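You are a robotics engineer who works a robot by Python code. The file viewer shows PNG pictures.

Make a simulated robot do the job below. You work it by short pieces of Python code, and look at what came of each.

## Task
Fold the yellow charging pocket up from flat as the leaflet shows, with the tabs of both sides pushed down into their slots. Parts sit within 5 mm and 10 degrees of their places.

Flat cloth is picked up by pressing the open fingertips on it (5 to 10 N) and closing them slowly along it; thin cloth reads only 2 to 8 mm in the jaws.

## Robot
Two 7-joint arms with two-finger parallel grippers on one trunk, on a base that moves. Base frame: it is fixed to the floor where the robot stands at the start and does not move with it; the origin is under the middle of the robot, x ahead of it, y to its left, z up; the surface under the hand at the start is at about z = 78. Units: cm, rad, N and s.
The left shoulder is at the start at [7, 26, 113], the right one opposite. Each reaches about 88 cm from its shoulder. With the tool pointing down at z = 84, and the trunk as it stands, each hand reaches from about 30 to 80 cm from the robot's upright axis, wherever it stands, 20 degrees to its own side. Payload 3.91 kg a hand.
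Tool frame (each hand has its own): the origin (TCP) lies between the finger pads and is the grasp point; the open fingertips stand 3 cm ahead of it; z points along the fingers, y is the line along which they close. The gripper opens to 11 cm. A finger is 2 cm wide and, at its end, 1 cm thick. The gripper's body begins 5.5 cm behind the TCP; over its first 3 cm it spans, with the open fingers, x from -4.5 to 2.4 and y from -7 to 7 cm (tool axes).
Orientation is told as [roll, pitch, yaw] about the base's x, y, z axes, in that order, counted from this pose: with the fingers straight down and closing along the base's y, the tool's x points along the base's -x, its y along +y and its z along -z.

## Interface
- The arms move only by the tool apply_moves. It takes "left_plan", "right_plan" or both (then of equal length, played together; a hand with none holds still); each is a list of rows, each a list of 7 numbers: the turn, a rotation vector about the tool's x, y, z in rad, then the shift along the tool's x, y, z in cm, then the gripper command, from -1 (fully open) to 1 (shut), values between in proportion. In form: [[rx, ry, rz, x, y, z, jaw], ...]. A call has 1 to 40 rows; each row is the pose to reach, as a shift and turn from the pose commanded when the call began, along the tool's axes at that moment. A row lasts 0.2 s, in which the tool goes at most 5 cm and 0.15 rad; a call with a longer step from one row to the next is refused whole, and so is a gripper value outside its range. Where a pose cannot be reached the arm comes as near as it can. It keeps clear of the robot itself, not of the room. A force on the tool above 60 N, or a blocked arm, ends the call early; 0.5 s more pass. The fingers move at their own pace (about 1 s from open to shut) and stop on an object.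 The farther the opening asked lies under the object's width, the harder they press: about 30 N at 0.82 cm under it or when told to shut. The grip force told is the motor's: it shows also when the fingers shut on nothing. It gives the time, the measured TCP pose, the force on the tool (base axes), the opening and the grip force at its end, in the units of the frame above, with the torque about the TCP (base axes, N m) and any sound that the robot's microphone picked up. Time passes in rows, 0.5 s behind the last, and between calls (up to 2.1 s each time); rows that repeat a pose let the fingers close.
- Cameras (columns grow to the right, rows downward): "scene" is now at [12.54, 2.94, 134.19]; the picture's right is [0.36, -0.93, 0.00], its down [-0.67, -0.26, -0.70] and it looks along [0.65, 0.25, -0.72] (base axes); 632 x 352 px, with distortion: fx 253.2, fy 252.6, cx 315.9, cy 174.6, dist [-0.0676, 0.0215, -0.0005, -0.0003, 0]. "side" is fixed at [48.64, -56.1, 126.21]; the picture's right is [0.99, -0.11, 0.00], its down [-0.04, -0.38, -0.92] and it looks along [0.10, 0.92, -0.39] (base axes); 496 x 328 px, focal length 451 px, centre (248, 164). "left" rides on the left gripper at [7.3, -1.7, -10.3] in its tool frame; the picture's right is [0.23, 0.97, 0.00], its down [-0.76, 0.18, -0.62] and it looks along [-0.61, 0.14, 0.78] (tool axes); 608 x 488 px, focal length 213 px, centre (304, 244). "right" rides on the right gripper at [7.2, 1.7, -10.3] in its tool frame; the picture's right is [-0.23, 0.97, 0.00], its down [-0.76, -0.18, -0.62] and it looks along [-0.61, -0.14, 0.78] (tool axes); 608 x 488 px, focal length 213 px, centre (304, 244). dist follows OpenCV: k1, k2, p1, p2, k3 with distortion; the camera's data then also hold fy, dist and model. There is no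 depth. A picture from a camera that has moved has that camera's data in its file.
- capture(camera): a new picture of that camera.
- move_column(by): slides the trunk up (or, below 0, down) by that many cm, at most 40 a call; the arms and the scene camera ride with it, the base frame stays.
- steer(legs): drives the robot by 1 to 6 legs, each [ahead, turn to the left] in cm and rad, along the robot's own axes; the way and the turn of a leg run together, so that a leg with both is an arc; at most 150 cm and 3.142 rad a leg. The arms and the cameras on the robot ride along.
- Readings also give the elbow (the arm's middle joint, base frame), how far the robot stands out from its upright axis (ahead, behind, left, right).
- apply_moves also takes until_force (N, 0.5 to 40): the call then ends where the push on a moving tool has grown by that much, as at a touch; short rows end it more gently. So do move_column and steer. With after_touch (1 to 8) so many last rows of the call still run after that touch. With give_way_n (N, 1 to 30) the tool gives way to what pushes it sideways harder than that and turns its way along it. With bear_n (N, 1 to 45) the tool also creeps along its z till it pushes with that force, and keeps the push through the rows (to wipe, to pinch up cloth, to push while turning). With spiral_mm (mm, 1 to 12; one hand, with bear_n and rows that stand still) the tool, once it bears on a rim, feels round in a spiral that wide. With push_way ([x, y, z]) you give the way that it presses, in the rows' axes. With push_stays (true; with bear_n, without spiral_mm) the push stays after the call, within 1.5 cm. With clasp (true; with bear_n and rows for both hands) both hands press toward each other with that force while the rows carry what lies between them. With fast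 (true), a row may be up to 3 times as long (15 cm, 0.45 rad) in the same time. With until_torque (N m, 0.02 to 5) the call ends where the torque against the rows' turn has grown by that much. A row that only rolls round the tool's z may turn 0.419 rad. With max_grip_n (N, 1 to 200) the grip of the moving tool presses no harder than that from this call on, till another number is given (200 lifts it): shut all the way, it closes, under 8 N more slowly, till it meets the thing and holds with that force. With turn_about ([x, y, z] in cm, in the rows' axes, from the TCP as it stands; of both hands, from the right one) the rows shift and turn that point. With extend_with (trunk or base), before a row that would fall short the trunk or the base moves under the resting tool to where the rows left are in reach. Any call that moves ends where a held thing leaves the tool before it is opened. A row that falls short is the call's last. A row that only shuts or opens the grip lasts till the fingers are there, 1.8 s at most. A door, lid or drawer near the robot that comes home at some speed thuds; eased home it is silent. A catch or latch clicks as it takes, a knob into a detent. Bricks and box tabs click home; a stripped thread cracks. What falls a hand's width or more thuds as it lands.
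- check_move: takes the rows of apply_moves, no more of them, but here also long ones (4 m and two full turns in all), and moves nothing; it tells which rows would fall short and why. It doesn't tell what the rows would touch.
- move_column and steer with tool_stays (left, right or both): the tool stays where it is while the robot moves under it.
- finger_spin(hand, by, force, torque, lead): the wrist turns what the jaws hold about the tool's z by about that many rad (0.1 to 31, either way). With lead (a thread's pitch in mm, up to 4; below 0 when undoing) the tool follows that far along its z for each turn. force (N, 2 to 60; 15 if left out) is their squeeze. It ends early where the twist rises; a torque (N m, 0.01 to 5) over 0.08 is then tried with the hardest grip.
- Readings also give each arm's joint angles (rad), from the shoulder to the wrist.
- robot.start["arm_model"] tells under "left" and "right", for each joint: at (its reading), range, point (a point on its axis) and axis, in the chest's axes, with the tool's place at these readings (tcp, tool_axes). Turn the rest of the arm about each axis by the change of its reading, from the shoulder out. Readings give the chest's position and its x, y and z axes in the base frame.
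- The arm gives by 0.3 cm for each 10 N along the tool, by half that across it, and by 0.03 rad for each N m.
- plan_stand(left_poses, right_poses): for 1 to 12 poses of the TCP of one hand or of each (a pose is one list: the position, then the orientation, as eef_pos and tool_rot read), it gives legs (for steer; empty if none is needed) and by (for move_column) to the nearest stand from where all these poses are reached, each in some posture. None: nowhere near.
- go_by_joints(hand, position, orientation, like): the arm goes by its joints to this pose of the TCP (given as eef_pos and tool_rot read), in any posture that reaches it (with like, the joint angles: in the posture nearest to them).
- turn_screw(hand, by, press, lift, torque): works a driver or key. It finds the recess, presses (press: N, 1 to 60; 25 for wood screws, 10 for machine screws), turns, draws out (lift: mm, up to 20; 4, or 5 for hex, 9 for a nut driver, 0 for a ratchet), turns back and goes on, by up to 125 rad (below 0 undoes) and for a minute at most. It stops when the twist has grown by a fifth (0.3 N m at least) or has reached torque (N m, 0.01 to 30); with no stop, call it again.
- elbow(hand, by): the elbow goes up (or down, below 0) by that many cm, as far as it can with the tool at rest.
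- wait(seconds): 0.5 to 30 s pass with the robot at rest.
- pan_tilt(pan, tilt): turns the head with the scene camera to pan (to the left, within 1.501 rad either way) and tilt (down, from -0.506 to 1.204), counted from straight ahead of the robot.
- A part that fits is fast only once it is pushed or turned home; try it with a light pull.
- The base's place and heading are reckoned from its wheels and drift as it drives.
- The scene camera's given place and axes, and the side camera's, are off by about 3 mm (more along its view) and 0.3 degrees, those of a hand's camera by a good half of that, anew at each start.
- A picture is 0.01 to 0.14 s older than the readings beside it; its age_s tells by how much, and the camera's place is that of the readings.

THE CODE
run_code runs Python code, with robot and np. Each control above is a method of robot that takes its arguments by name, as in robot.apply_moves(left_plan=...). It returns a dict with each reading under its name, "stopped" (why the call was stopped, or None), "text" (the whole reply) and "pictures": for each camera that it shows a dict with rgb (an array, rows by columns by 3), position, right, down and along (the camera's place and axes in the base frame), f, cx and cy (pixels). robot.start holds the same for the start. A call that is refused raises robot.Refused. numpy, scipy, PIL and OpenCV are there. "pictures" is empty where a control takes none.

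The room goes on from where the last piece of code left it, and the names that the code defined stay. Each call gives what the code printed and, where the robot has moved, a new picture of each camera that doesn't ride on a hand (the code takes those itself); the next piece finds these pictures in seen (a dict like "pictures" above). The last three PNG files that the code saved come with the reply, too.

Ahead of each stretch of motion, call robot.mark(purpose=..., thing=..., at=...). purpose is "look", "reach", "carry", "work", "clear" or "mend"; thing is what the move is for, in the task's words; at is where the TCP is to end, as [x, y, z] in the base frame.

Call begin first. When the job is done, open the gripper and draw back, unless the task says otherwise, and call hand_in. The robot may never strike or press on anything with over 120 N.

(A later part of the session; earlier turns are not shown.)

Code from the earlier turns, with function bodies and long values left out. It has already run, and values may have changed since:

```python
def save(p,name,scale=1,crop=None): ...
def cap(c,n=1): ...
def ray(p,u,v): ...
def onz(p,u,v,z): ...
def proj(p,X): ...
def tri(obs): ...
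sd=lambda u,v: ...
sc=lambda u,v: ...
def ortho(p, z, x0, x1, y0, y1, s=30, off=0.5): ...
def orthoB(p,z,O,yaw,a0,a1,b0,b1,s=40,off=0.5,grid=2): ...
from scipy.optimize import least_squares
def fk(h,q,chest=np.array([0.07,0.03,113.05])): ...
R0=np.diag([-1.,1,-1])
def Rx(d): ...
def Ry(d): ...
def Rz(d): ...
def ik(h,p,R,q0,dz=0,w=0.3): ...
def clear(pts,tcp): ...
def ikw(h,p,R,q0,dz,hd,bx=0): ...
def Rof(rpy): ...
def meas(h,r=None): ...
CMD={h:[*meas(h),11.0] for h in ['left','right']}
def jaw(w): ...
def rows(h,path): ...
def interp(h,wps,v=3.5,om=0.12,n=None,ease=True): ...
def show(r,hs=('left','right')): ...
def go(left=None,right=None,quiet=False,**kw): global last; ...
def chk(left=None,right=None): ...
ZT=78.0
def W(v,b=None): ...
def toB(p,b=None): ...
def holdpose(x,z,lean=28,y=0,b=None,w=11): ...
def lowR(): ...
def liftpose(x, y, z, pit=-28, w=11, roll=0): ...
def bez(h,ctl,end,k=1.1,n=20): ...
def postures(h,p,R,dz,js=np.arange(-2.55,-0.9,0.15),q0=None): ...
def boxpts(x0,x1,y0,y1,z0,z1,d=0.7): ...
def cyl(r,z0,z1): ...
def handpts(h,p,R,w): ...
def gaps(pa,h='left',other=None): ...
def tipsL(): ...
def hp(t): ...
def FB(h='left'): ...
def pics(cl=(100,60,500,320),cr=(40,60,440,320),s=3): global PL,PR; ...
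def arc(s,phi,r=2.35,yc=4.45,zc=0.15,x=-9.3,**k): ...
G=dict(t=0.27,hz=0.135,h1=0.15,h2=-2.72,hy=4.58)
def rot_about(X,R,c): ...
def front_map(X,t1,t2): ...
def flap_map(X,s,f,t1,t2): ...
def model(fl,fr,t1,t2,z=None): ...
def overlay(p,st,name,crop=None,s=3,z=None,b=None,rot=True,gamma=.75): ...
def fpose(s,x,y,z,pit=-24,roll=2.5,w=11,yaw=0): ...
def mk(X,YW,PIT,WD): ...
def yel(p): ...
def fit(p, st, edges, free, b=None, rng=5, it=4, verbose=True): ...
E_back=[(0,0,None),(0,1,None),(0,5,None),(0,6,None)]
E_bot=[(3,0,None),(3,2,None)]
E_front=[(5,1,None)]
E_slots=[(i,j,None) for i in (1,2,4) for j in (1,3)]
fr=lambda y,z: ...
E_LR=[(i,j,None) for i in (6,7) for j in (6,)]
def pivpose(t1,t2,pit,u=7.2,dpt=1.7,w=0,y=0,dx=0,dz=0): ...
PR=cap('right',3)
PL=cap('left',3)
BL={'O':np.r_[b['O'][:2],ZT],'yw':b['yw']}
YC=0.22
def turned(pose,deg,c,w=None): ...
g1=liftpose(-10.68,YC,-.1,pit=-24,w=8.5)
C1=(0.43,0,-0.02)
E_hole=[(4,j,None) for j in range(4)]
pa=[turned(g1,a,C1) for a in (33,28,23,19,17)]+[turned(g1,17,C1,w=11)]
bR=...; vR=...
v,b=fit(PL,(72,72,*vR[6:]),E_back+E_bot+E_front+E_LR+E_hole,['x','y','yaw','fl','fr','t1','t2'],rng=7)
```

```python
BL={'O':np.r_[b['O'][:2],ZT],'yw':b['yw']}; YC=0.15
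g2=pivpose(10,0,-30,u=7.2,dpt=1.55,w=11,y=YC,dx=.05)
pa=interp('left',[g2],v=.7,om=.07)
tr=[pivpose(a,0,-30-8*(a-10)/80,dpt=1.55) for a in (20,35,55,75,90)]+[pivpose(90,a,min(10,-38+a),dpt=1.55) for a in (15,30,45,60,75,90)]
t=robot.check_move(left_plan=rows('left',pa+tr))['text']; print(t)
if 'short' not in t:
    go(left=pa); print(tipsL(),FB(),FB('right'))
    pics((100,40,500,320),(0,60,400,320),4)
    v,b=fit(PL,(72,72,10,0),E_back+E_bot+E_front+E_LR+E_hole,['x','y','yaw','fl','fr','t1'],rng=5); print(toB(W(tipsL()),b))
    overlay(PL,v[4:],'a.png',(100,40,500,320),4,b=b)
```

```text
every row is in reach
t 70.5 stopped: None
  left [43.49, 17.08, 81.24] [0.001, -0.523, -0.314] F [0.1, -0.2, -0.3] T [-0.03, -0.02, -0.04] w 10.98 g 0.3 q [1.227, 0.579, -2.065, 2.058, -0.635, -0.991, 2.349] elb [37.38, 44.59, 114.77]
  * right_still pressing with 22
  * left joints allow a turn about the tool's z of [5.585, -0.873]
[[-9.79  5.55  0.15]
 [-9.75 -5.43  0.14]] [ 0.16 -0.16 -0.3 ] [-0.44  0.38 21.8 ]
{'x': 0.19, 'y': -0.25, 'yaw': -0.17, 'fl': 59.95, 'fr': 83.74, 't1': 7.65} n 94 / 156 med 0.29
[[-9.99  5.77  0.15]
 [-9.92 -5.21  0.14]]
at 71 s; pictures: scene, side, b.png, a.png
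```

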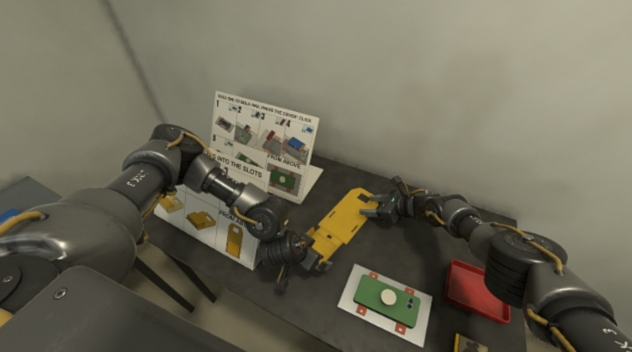

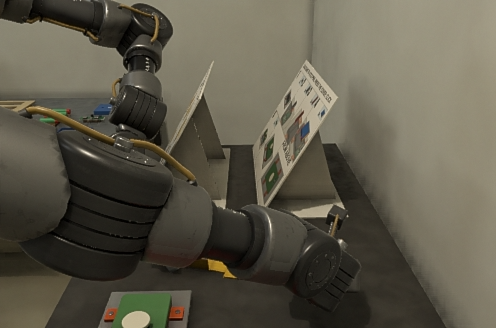

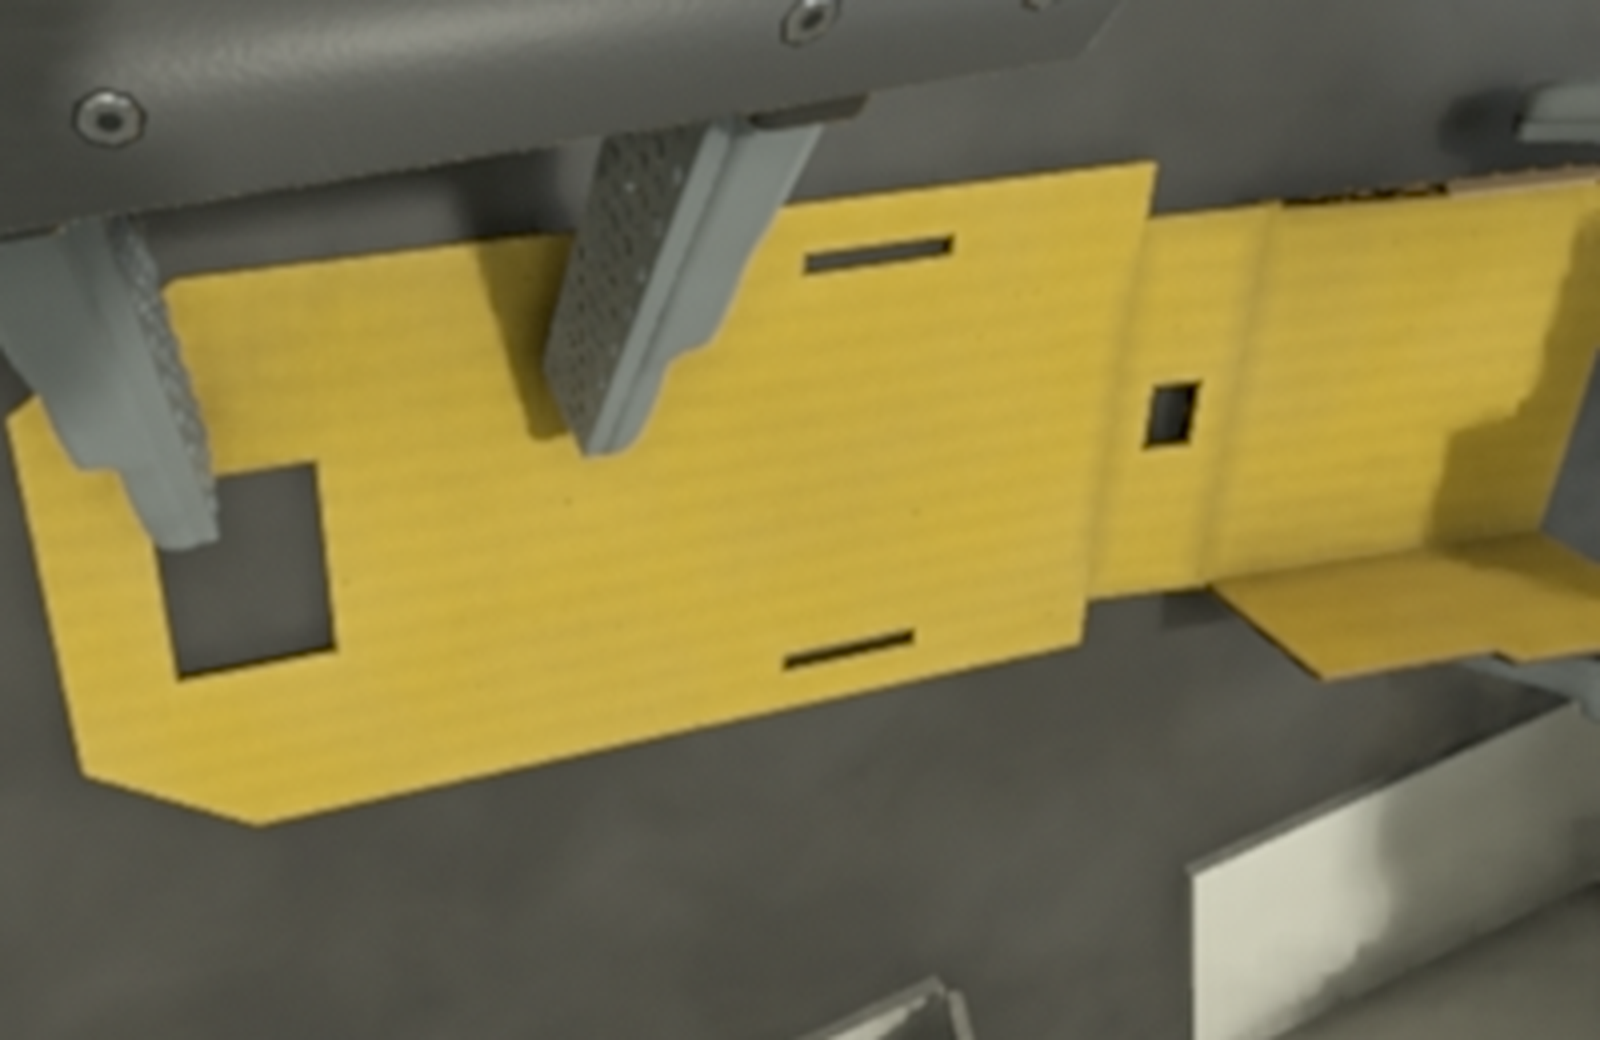

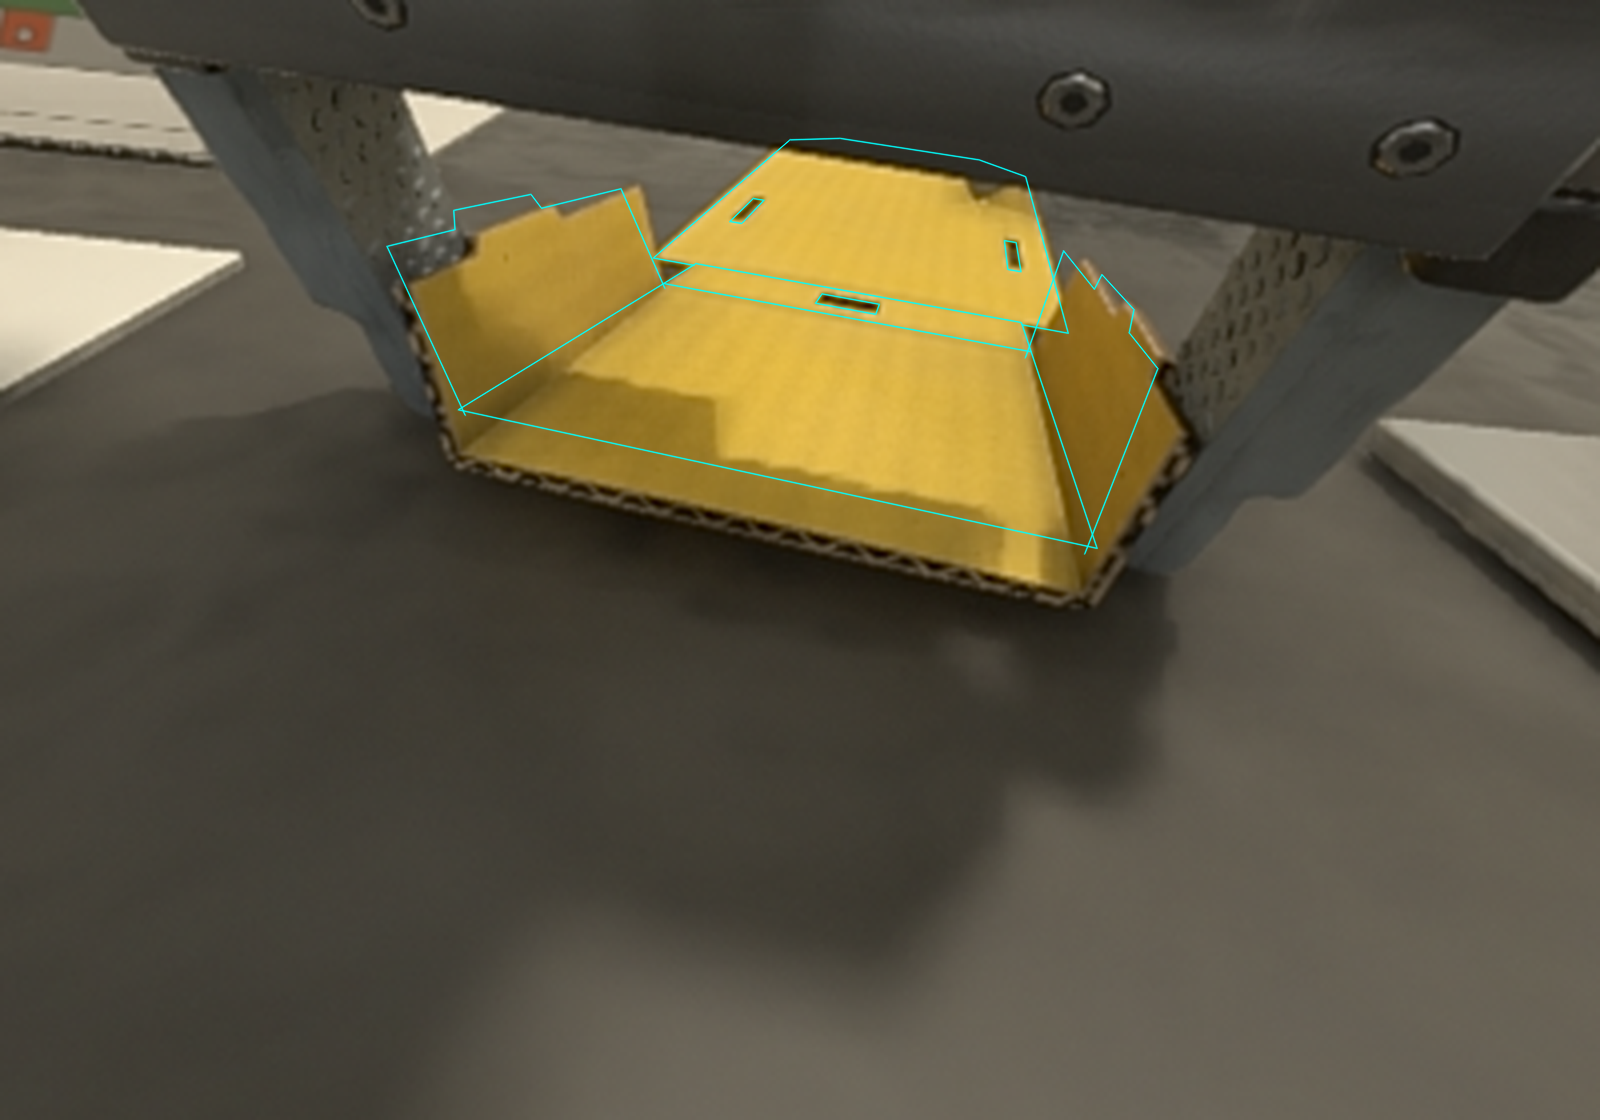

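```python
v,b=fit(PL,(73,73,3.5,0),E_back+E_bot+E_front+E_LR+E_hole+E_slots,['x','y','yaw','fl','fr','t1'],rng=4); print(toB(W(tipsL()),b))
p,R,_=CMD['left']; g2=(p+np.array([0,0,-.1]),R,8.5)
go(left=[(g2[0],R,11),g2],max_grip_n=10); print(tipsL(),FB(),FB('right'))
pics((100,40,500,320),(0,60,400,320),4)
v,b=fit(PL,(91,91,v[6],0),E_back+E_bot+E_front+E_LR+E_hole+E_slots,['x','y','yaw','fl','fr','t1'],rng=4); print(toB(W(tipsL()),b))
overlay(PL,v[4:],'a.png',(100,40,500,320),4,b=b)
```

```text
{'x': 0.23, 'y': -0.26, 'yaw': 0.15, 'fl': 73.0, 'fr': 67.69, 't1': 7.89} n 146 / 228 med 0.31
[[-10.     5.84   0.15]
 [ -9.99  -5.14   0.14]]
t 72.9 stopped: None
  left [43.52, 16.93, 81.11] [0.0, -0.532, -0.315] F [0.5, -1.8, 2.3] T [-0.07, 0.04, -0.09] w 9.12 g 9.0 q [1.218, 0.583, -2.063, 2.054, -0.611, -1.0, 2.321] elb [37.86, 44.53, 114.24]
  * right_still pressing with 22
  * left joints allow a turn about the tool's z of [5.585, -0.873]
[[-9.68  4.49  0.02]
 [-9.65 -4.63  0.02]] [ 1.04 -1.55  2.3 ] [ 0.51  0.69 22.  ]
{'x': -0.14, 'y': -0.11, 'yaw': -0.21, 'fl': 92.94, 'fr': 93.25, 't1': 9.37} n 133 / 228 med 0.33
[[-9.55  4.56  0.02]
 [-9.5  -4.56  0.02]]
at 73 s; pictures: scene, side, b.png, a.png
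```

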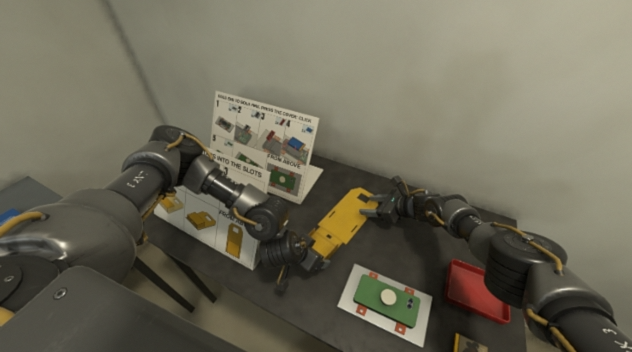

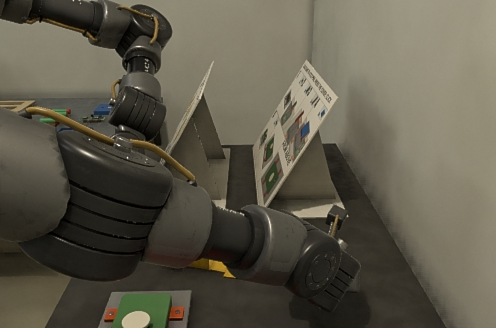

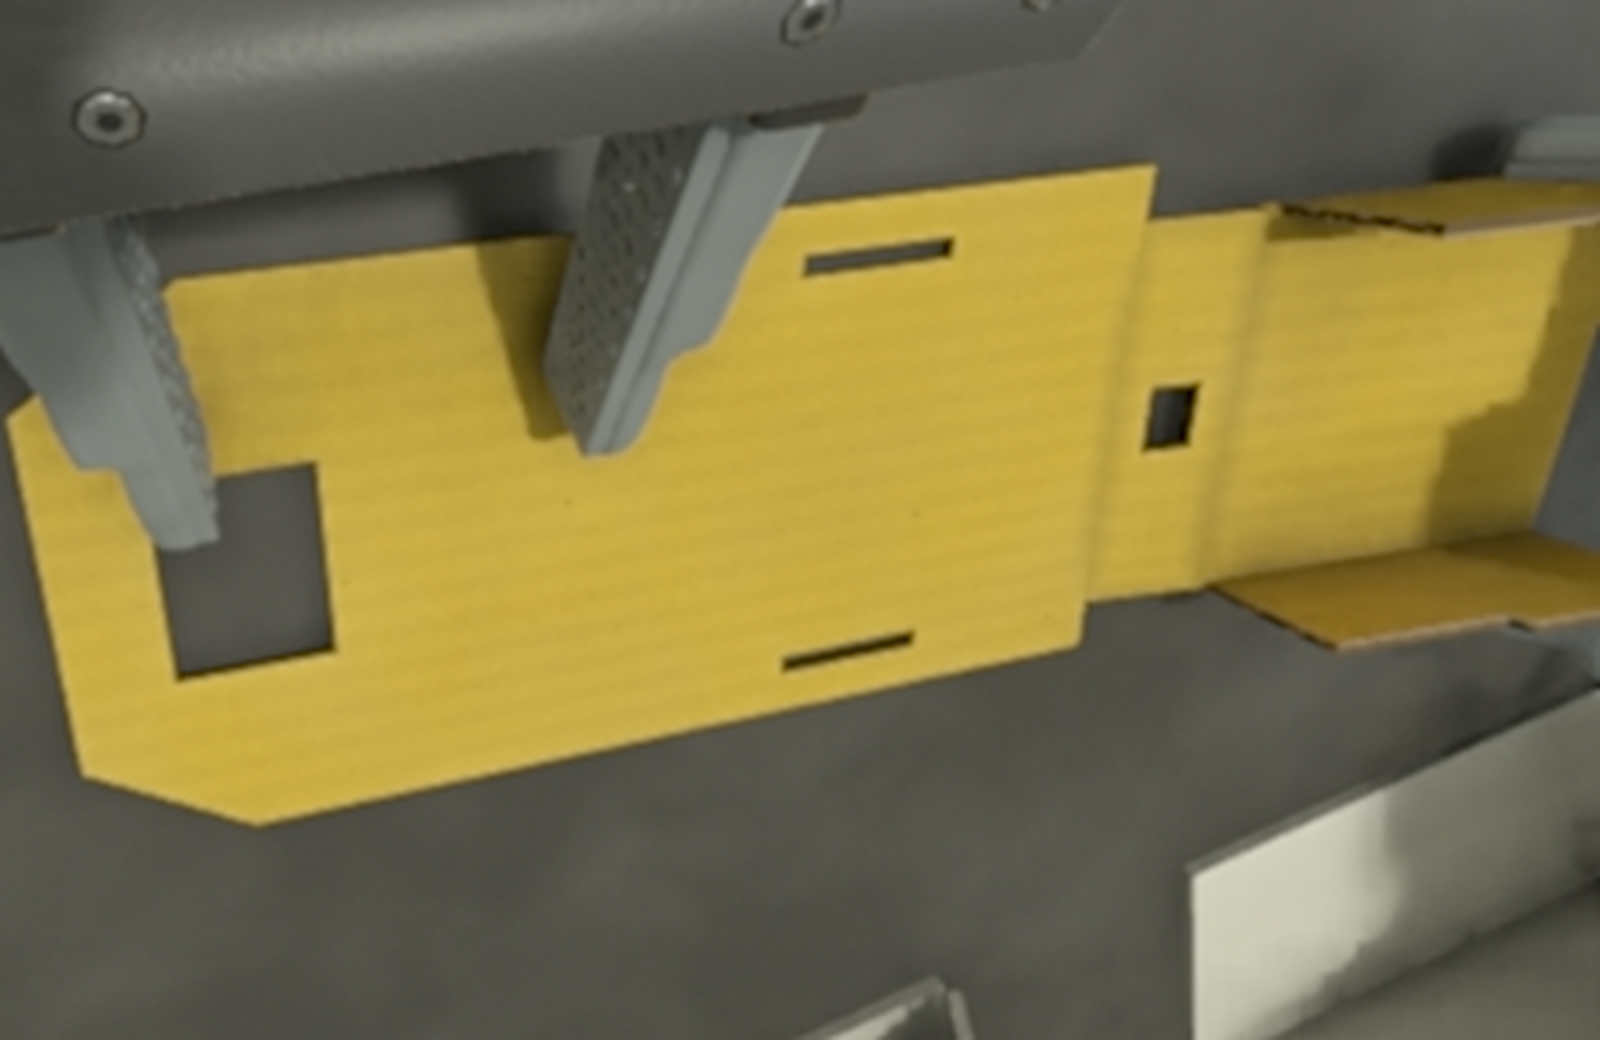

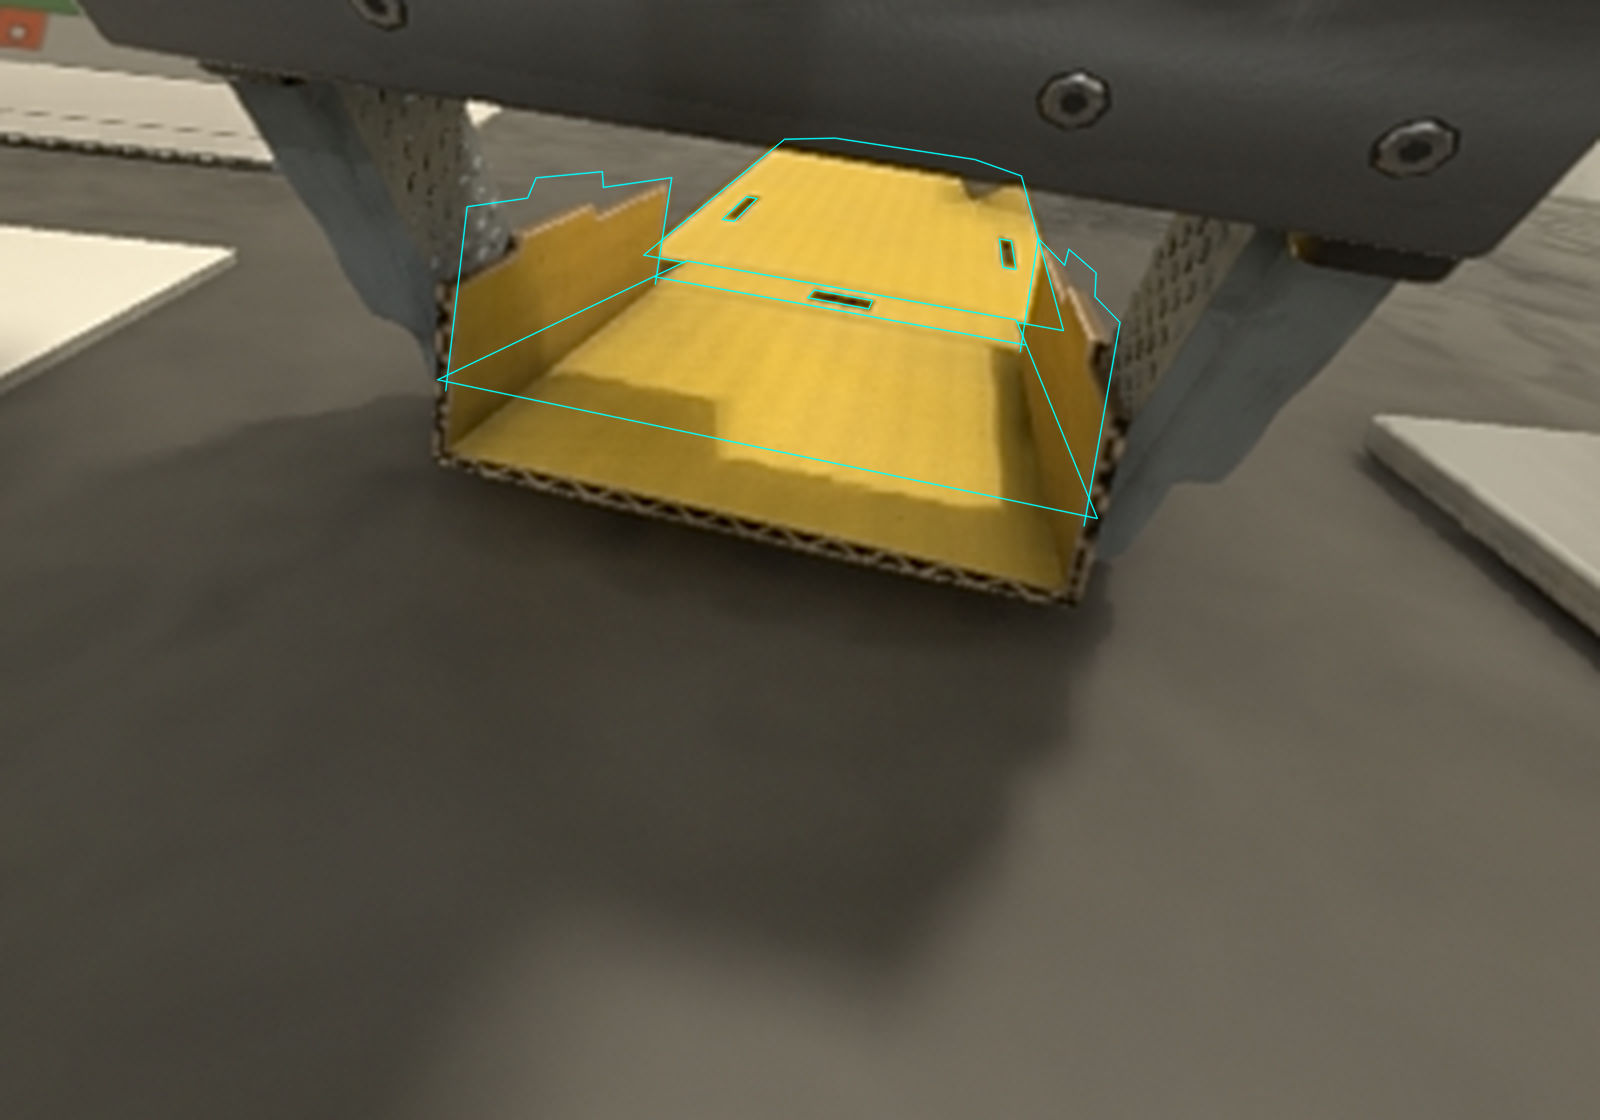

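```python
def yel(p):
    a=np.clip(p['rgb'],0,255); y=(a[...,0]+a[...,1])/2-a[...,2]; return 120*np.tanh(np.clip(y,0,None)/90)
def pfit(p,st,obs,free,b=None):
    # obs: (kind, (x,y,z) on the flat blank, pixel)
    b=b or BL; names=['x','y','z','yaw','fl','fr','t1','t2']; v=np.r_[0,0,0,0,st].astype(float); idx=[names.index(n) for n in free]
    def f(x):
        vv=v.copy(); vv[idx]=x; bb={'O':W(vv[:3],b),'yw':b['yw']+vv[3]}; out=[]
        for k,X,uv in obs:
            Y={'K':lambda:np.array(X,float),'B':lambda:front_map(X,vv[6],0),'F':lambda:front_map(X,*vv[6:]),'L':lambda:flap_map(X,1,vv[4],*vv[6:]),'R':lambda:flap_map(X,-1,vv[5],*vv[6:])}[k]()
            out.append(proj(p,W(Y,bb))-uv)
        return np.concatenate(out)
    s=least_squares(f,v[idx]); v[idx]=s.x; print({n:round(float(v[names.index(n)]),2) for n in free},'rms',round(float(np.sqrt(np.mean(s.fun**2))),2))
    return v,{'O':W(v[:3],b),'yw':b['yw']+v[3]}
uL=lambda X,Y:np.array([500-X/4,320-Y/4])
v,b=pfit(PL,(91,91,4,0),[('F',(-12.15,4.45,.27),uL(452,452)),('F',(-12.15,-4.45,.27),uL(1066,586)),('L',(-12.15,7.26,.27),uL(453,284)),('R',(-12.15,-7.26,.27),uL(1108,424)),('L',(-3.08,7.26,.27),uL(668,187)),('K',(6.35,4.6,.27),uL(741,208)),('K',(6.35,-4.6,.27),uL(1008,253)),('B',(-1.3,0,.27),uL(841,300))],['x','y','z','yaw','fl','fr','t1'])
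v,b=fit(PL,v[4:],E_back+E_bot+E_front+E_LR+E_hole+E_slots,['x','y','z','yaw','fl','fr','t1'],rng=2.5,b=b); print(toB(b['O']),b['yw']-BL['yw'],toB(W(tipsL()),b))
```

```text
{'x': 0.09, 'y': -0.12, 'z': 0.03, 'yaw': -0.31, 'fl': 89.89, 'fr': 90.47, 't1': 3.58} rms 0.7
{'x': -0.23, 'y': 0.01, 'z': 0.07, 'yaw': 0.12, 'fl': 93.52, 'fr': 92.76, 't1': 3.82} n 71 / 228 med 0.21
[-0.14 -0.12  0.1 ] -0.19236663637886053 [[-9.55  4.57 -0.08]
 [-9.5  -4.55 -0.08]]
at 73 s; pictures: none, as the robot has not moved
```

```python
def yel(p):
    a=np.clip(p['rgb'],0,255); return (a[...,0]+a[...,1])/2-a[...,2]
BL={'O':W((0.0,-0.12,0)),'yw':BL['yw']-0.15}
def front_T(t1,t2): return front_map((0,0,0),t1,t2),Ry(t1+t2)
def rel_from(p,R,t1,t2,b=None):
    b=b or BL; o,Q=front_T(t1,t2); return Q.T@(toB(p,b)-o),Q.T@Rz(-b['yw'])@R
def chord(rel):
    xs=np.linspace(-12.15,-2.95,921); X=np.c_[xs,np.full_like(xs,rel[0][1]),np.full_like(xs,G['hz'])]; T=(X-rel[0])@rel[1]
    m=(np.abs(T[:,0])<=1)&(T[:,2]<=3)&(T[:,2]>-4); return X[m],T[m]
def slip(rel,d):
    n=max(1,int(abs(d)))
    for k in range(n):
        c=chord(rel)[0].mean(0); Q=Ry(-d/n); rel=(c+Q@(rel[0]-c),Q@rel[1])
    return rel
def alpha(rel): z=rel[1][:,2]; return np.degrees(np.arctan2(z[0],-z[2]))%360
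def plan(rel,steps,w,off):
    out=[]
    for t1,t2,pit in steps:
        rel=slip(rel,t1+t2-pit-alpha(rel)); o,Q=front_T(t1,t2); X=o+Q@rel[0]; X[1]=0
        out.append((W(X+off),Rz(BL['yw'])@Ry(pit)@R0,w)); T=chord(rel)[1]; print(t1,t2,pit,'chord',T[0,[0,2]],T[-1,[0,2]],'tcp',X)
    return out,rel
rel=rel_from(*meas('left'),3.7,0); print(alpha(rel),toB(CMD['left'][0])-toB(meas('left')[0]))
OFF=np.array([0.0,0.15,0.0])
steps=[(a,0,-30) for a in (6,11,17,24,31,38,45,52,59,66,73,80,86,90)]+[(90,a,min(10,-30+a)) for a in (20,40,55,70,90)]
pa,_=plan(rel,steps,8.75,OFF)
robot.mark(purpose='work',thing='bottom and front of the charging pocket',at=list(map(float,pa[13][0])))
go(left=pa[:6]); print(tipsL(),FB(),FB('right'))
pics((100,40,500,320),(0,60,400,320),4)
overlay(PL,(91,91,38,0),'a.png',(100,40,500,320),4); overlay(PR,(91,91,38,0),'b.png',(0,60,400,320),4,b=bR)
```

```text
34.18105910110764 [-0.12  0.22 -0.07]
6 0 -30 chord [1.   2.06] [-0.29  3.  ] tcp [-10.27   0.     3.5 ]
11 0 -30 chord [1.   1.97] [-0.18  3.  ] tcp [-10.15   0.     4.32]
17 0 -30 chord [1.   1.86] [-0.06  3.  ] tcp [-9.91  0.    5.3 ]
24 0 -30 chord [1.   1.71] [0.06 3.  ] tcp [-9.49  0.    6.41]
31 0 -30 chord [1.   1.52] [0.18 3.  ] tcp [-8.94  0.    7.47]
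38 0 -30 chord [1.   1.26] [0.3  2.99] tcp [-8.25  0.    8.47]
45 0 -30 chord [1.   0.86] [0.43 2.99] tcp [-7.43  0.    9.39]
52 0 -30 chord [1.   0.01] [0.58 2.99] tcp [-6.48  0.   10.23]
59 0 -30 chord [ 0.83 -0.13] [0.77 3.  ] tcp [-5.4   0.   10.98]
66 0 -30 chord [ 0.64 -0.12] [0.96 3.  ] tcp [-4.24  0.   11.58]
73 0 -30 chord [ 0.46 -0.1 ] [1.   2.22] tcp [-3.    0.   12.05]
80 0 -30 chord [ 0.34 -0.06] [1.   1.75] tcp [-1.66  0.   12.37]
86 0 -30 chord [ 0.25 -0.02] [1.   1.52] tcp [-0.48  0.   12.51]
90 0 -30 chord [0.2  0.01] [1.   1.39] tcp [ 0.32  0.   12.54]
90 20 -10 chord [0.2  0.01] [1.   1.39] tcp [ 3.57  0.   11.91]
90 40 10 chord [0.2  0.01] [1.   1.39] tcp [ 6.41  0.   10.2 ]
90 55 10 chord [0.05 0.12] [1.   1.08] tcp [7.94 0.   8.53]
90 70 10 chord [-0.06  0.25] [0.99 0.86] tcp [9.   0.   6.49]
90 90 10 chord [-0.13  0.44] [1.   0.64] tcp [9.53 0.   3.46]
t 74.6 stopped: None
  left [45.63, 16.29, 86.53] [0.007, -0.524, -0.32] F [-0.2, 1.7, -1.5] T [0.12, 0.0, -0.04] w 9.12 g 7.7 q [1.367, 0.529, -2.012, 2.121, -0.915, -0.911, 2.627] elb [39.99, 42.9, 118.88]
  * right_still pressing with 22
  * left joints allow a turn about the tool's z of [5.76, -0.349]
[[-7.5   4.66  5.46]
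 [-7.47 -4.46  5.4 ]] [-0.72  1.55 -1.5 ] [ 0.76 -0.7  23.  ]
at 75 s; pictures: scene, side, a.png, b.png
```

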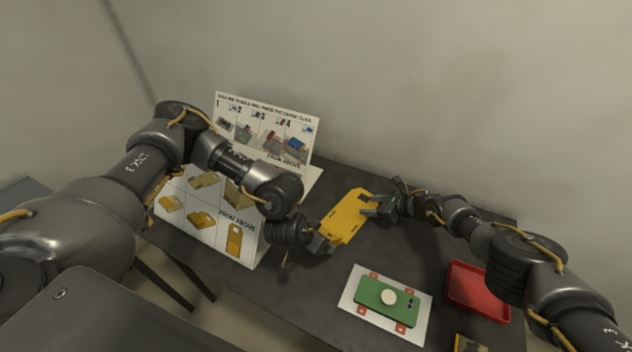

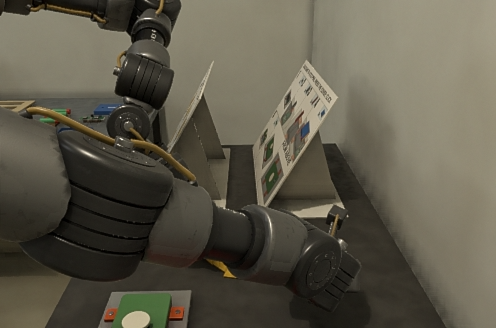

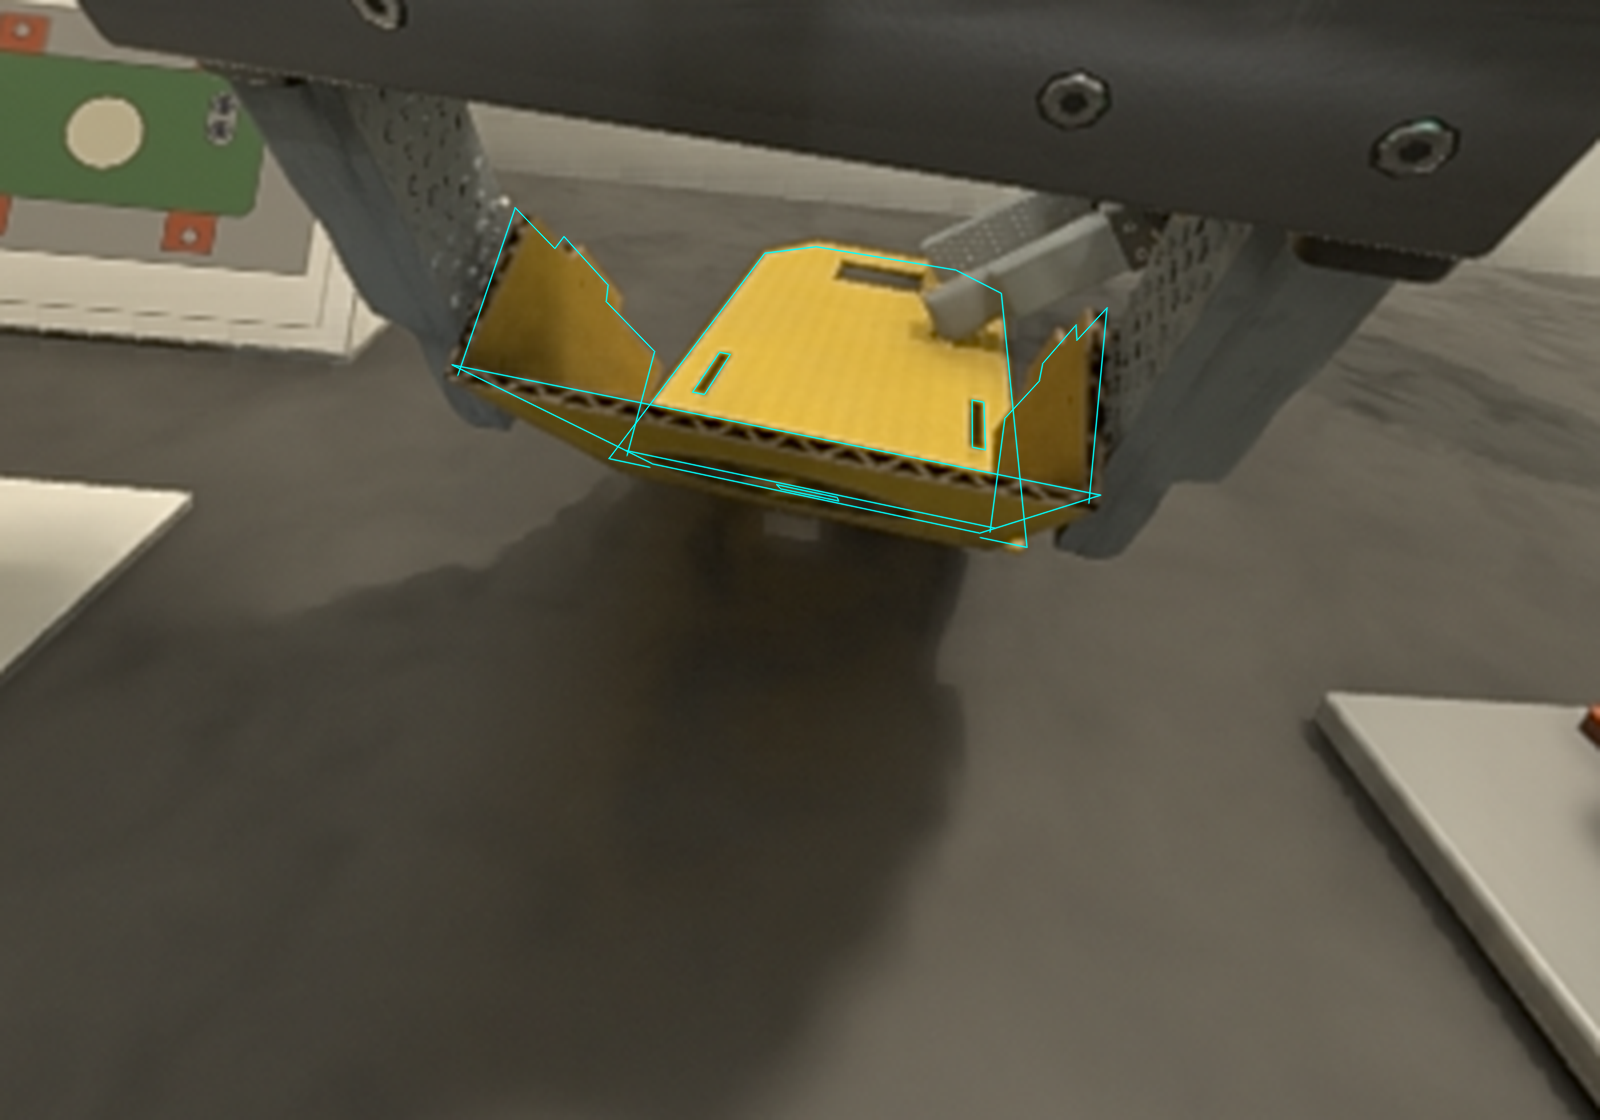

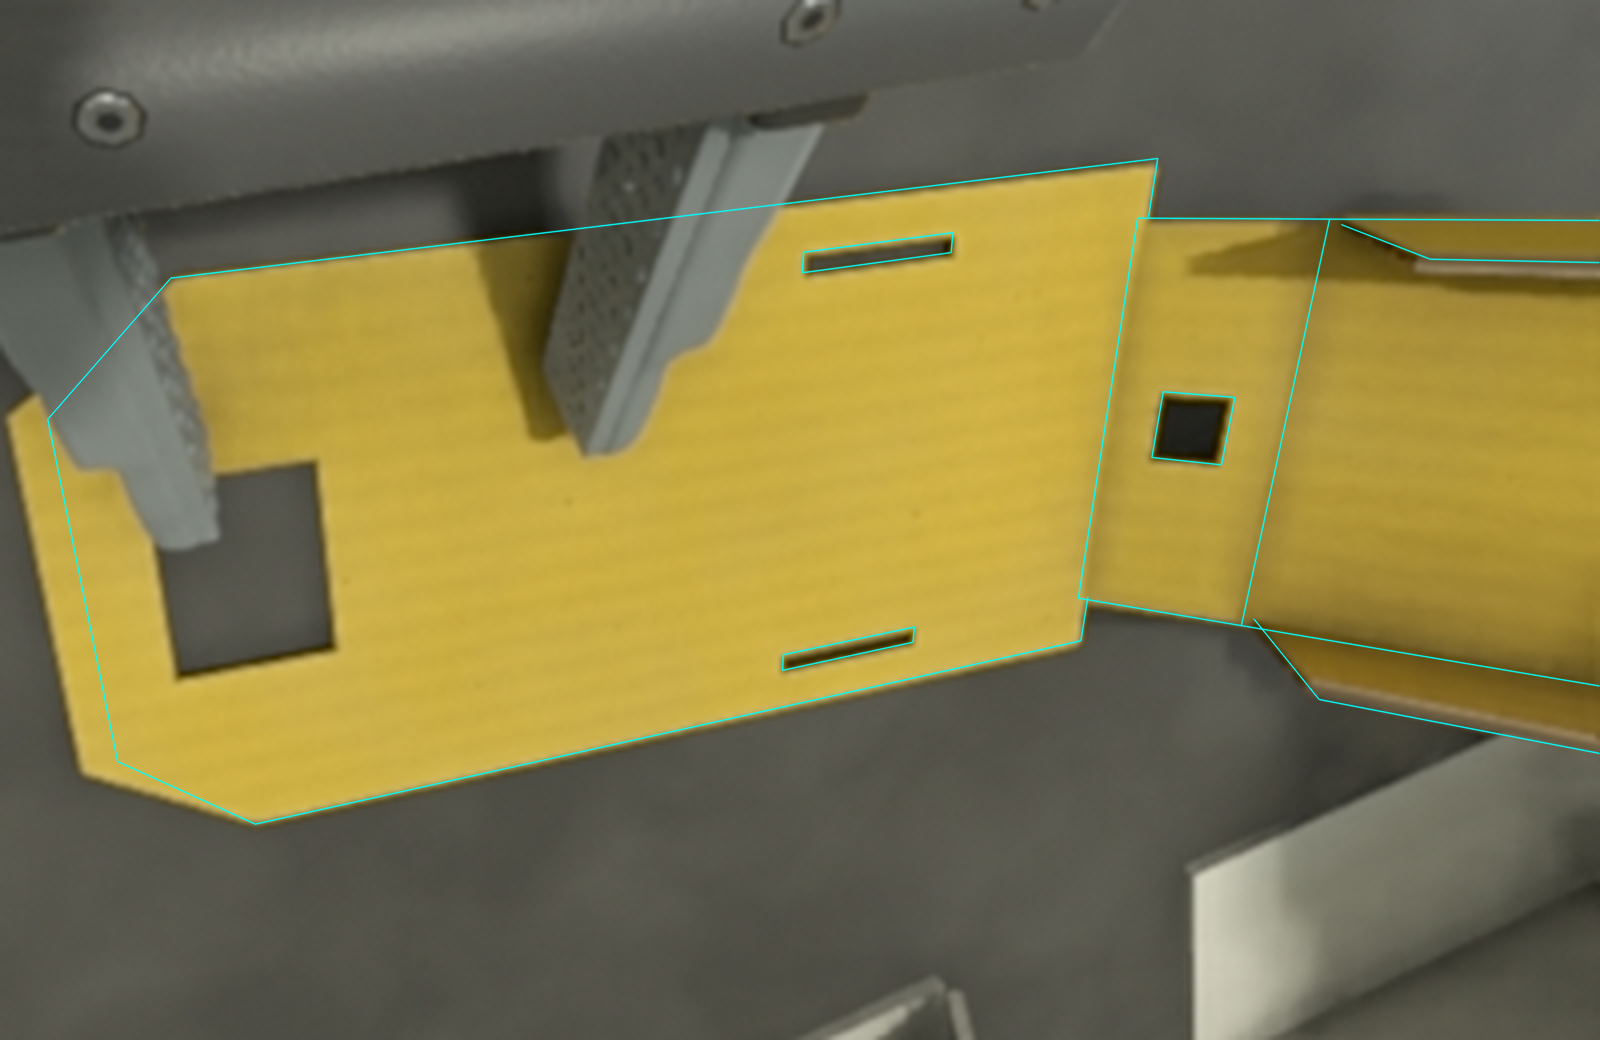

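```python
OFF=np.array([0.0,0.25,0.0])
import io,contextlib
with contextlib.redirect_stdout(io.StringIO()): pa,_=plan(rel,steps,8.75,OFF)
go(left=pa[6:13]); print(tipsL(),FB(),FB('right'))
pics((100,40,500,320),(0,60,400,400),3)
overlay(PL,(94,94,86,0),'a.png',(100,40,500,320),4,z=0.0); overlay(PR,(94,94,86,0),'b.png',(0,0,400,320),4,b=bR)
```

```text
t 76.8 stopped: None
  left [52.79, 14.0, 90.57] [-0.002, -0.531, -0.323] F [-1.0, -1.6, 0.2] T [-0.03, -0.01, 0.01] w 9.04 g 9.1 q [1.473, 0.482, -1.939, 1.958, -0.929, -0.698, 2.567] elb [41.55, 41.07, 122.35]
  * right_still pressing with 22
  * left joints allow a turn about the tool's z of [5.76, -0.524]
[[ 0.07  4.66  9.47]
 [ 0.03 -4.37  9.48]] [-0.45 -1.83  0.2 ] [-0.16  0.16 22.8 ]
at 77 s; pictures: scene, side, a.png, b.png
```

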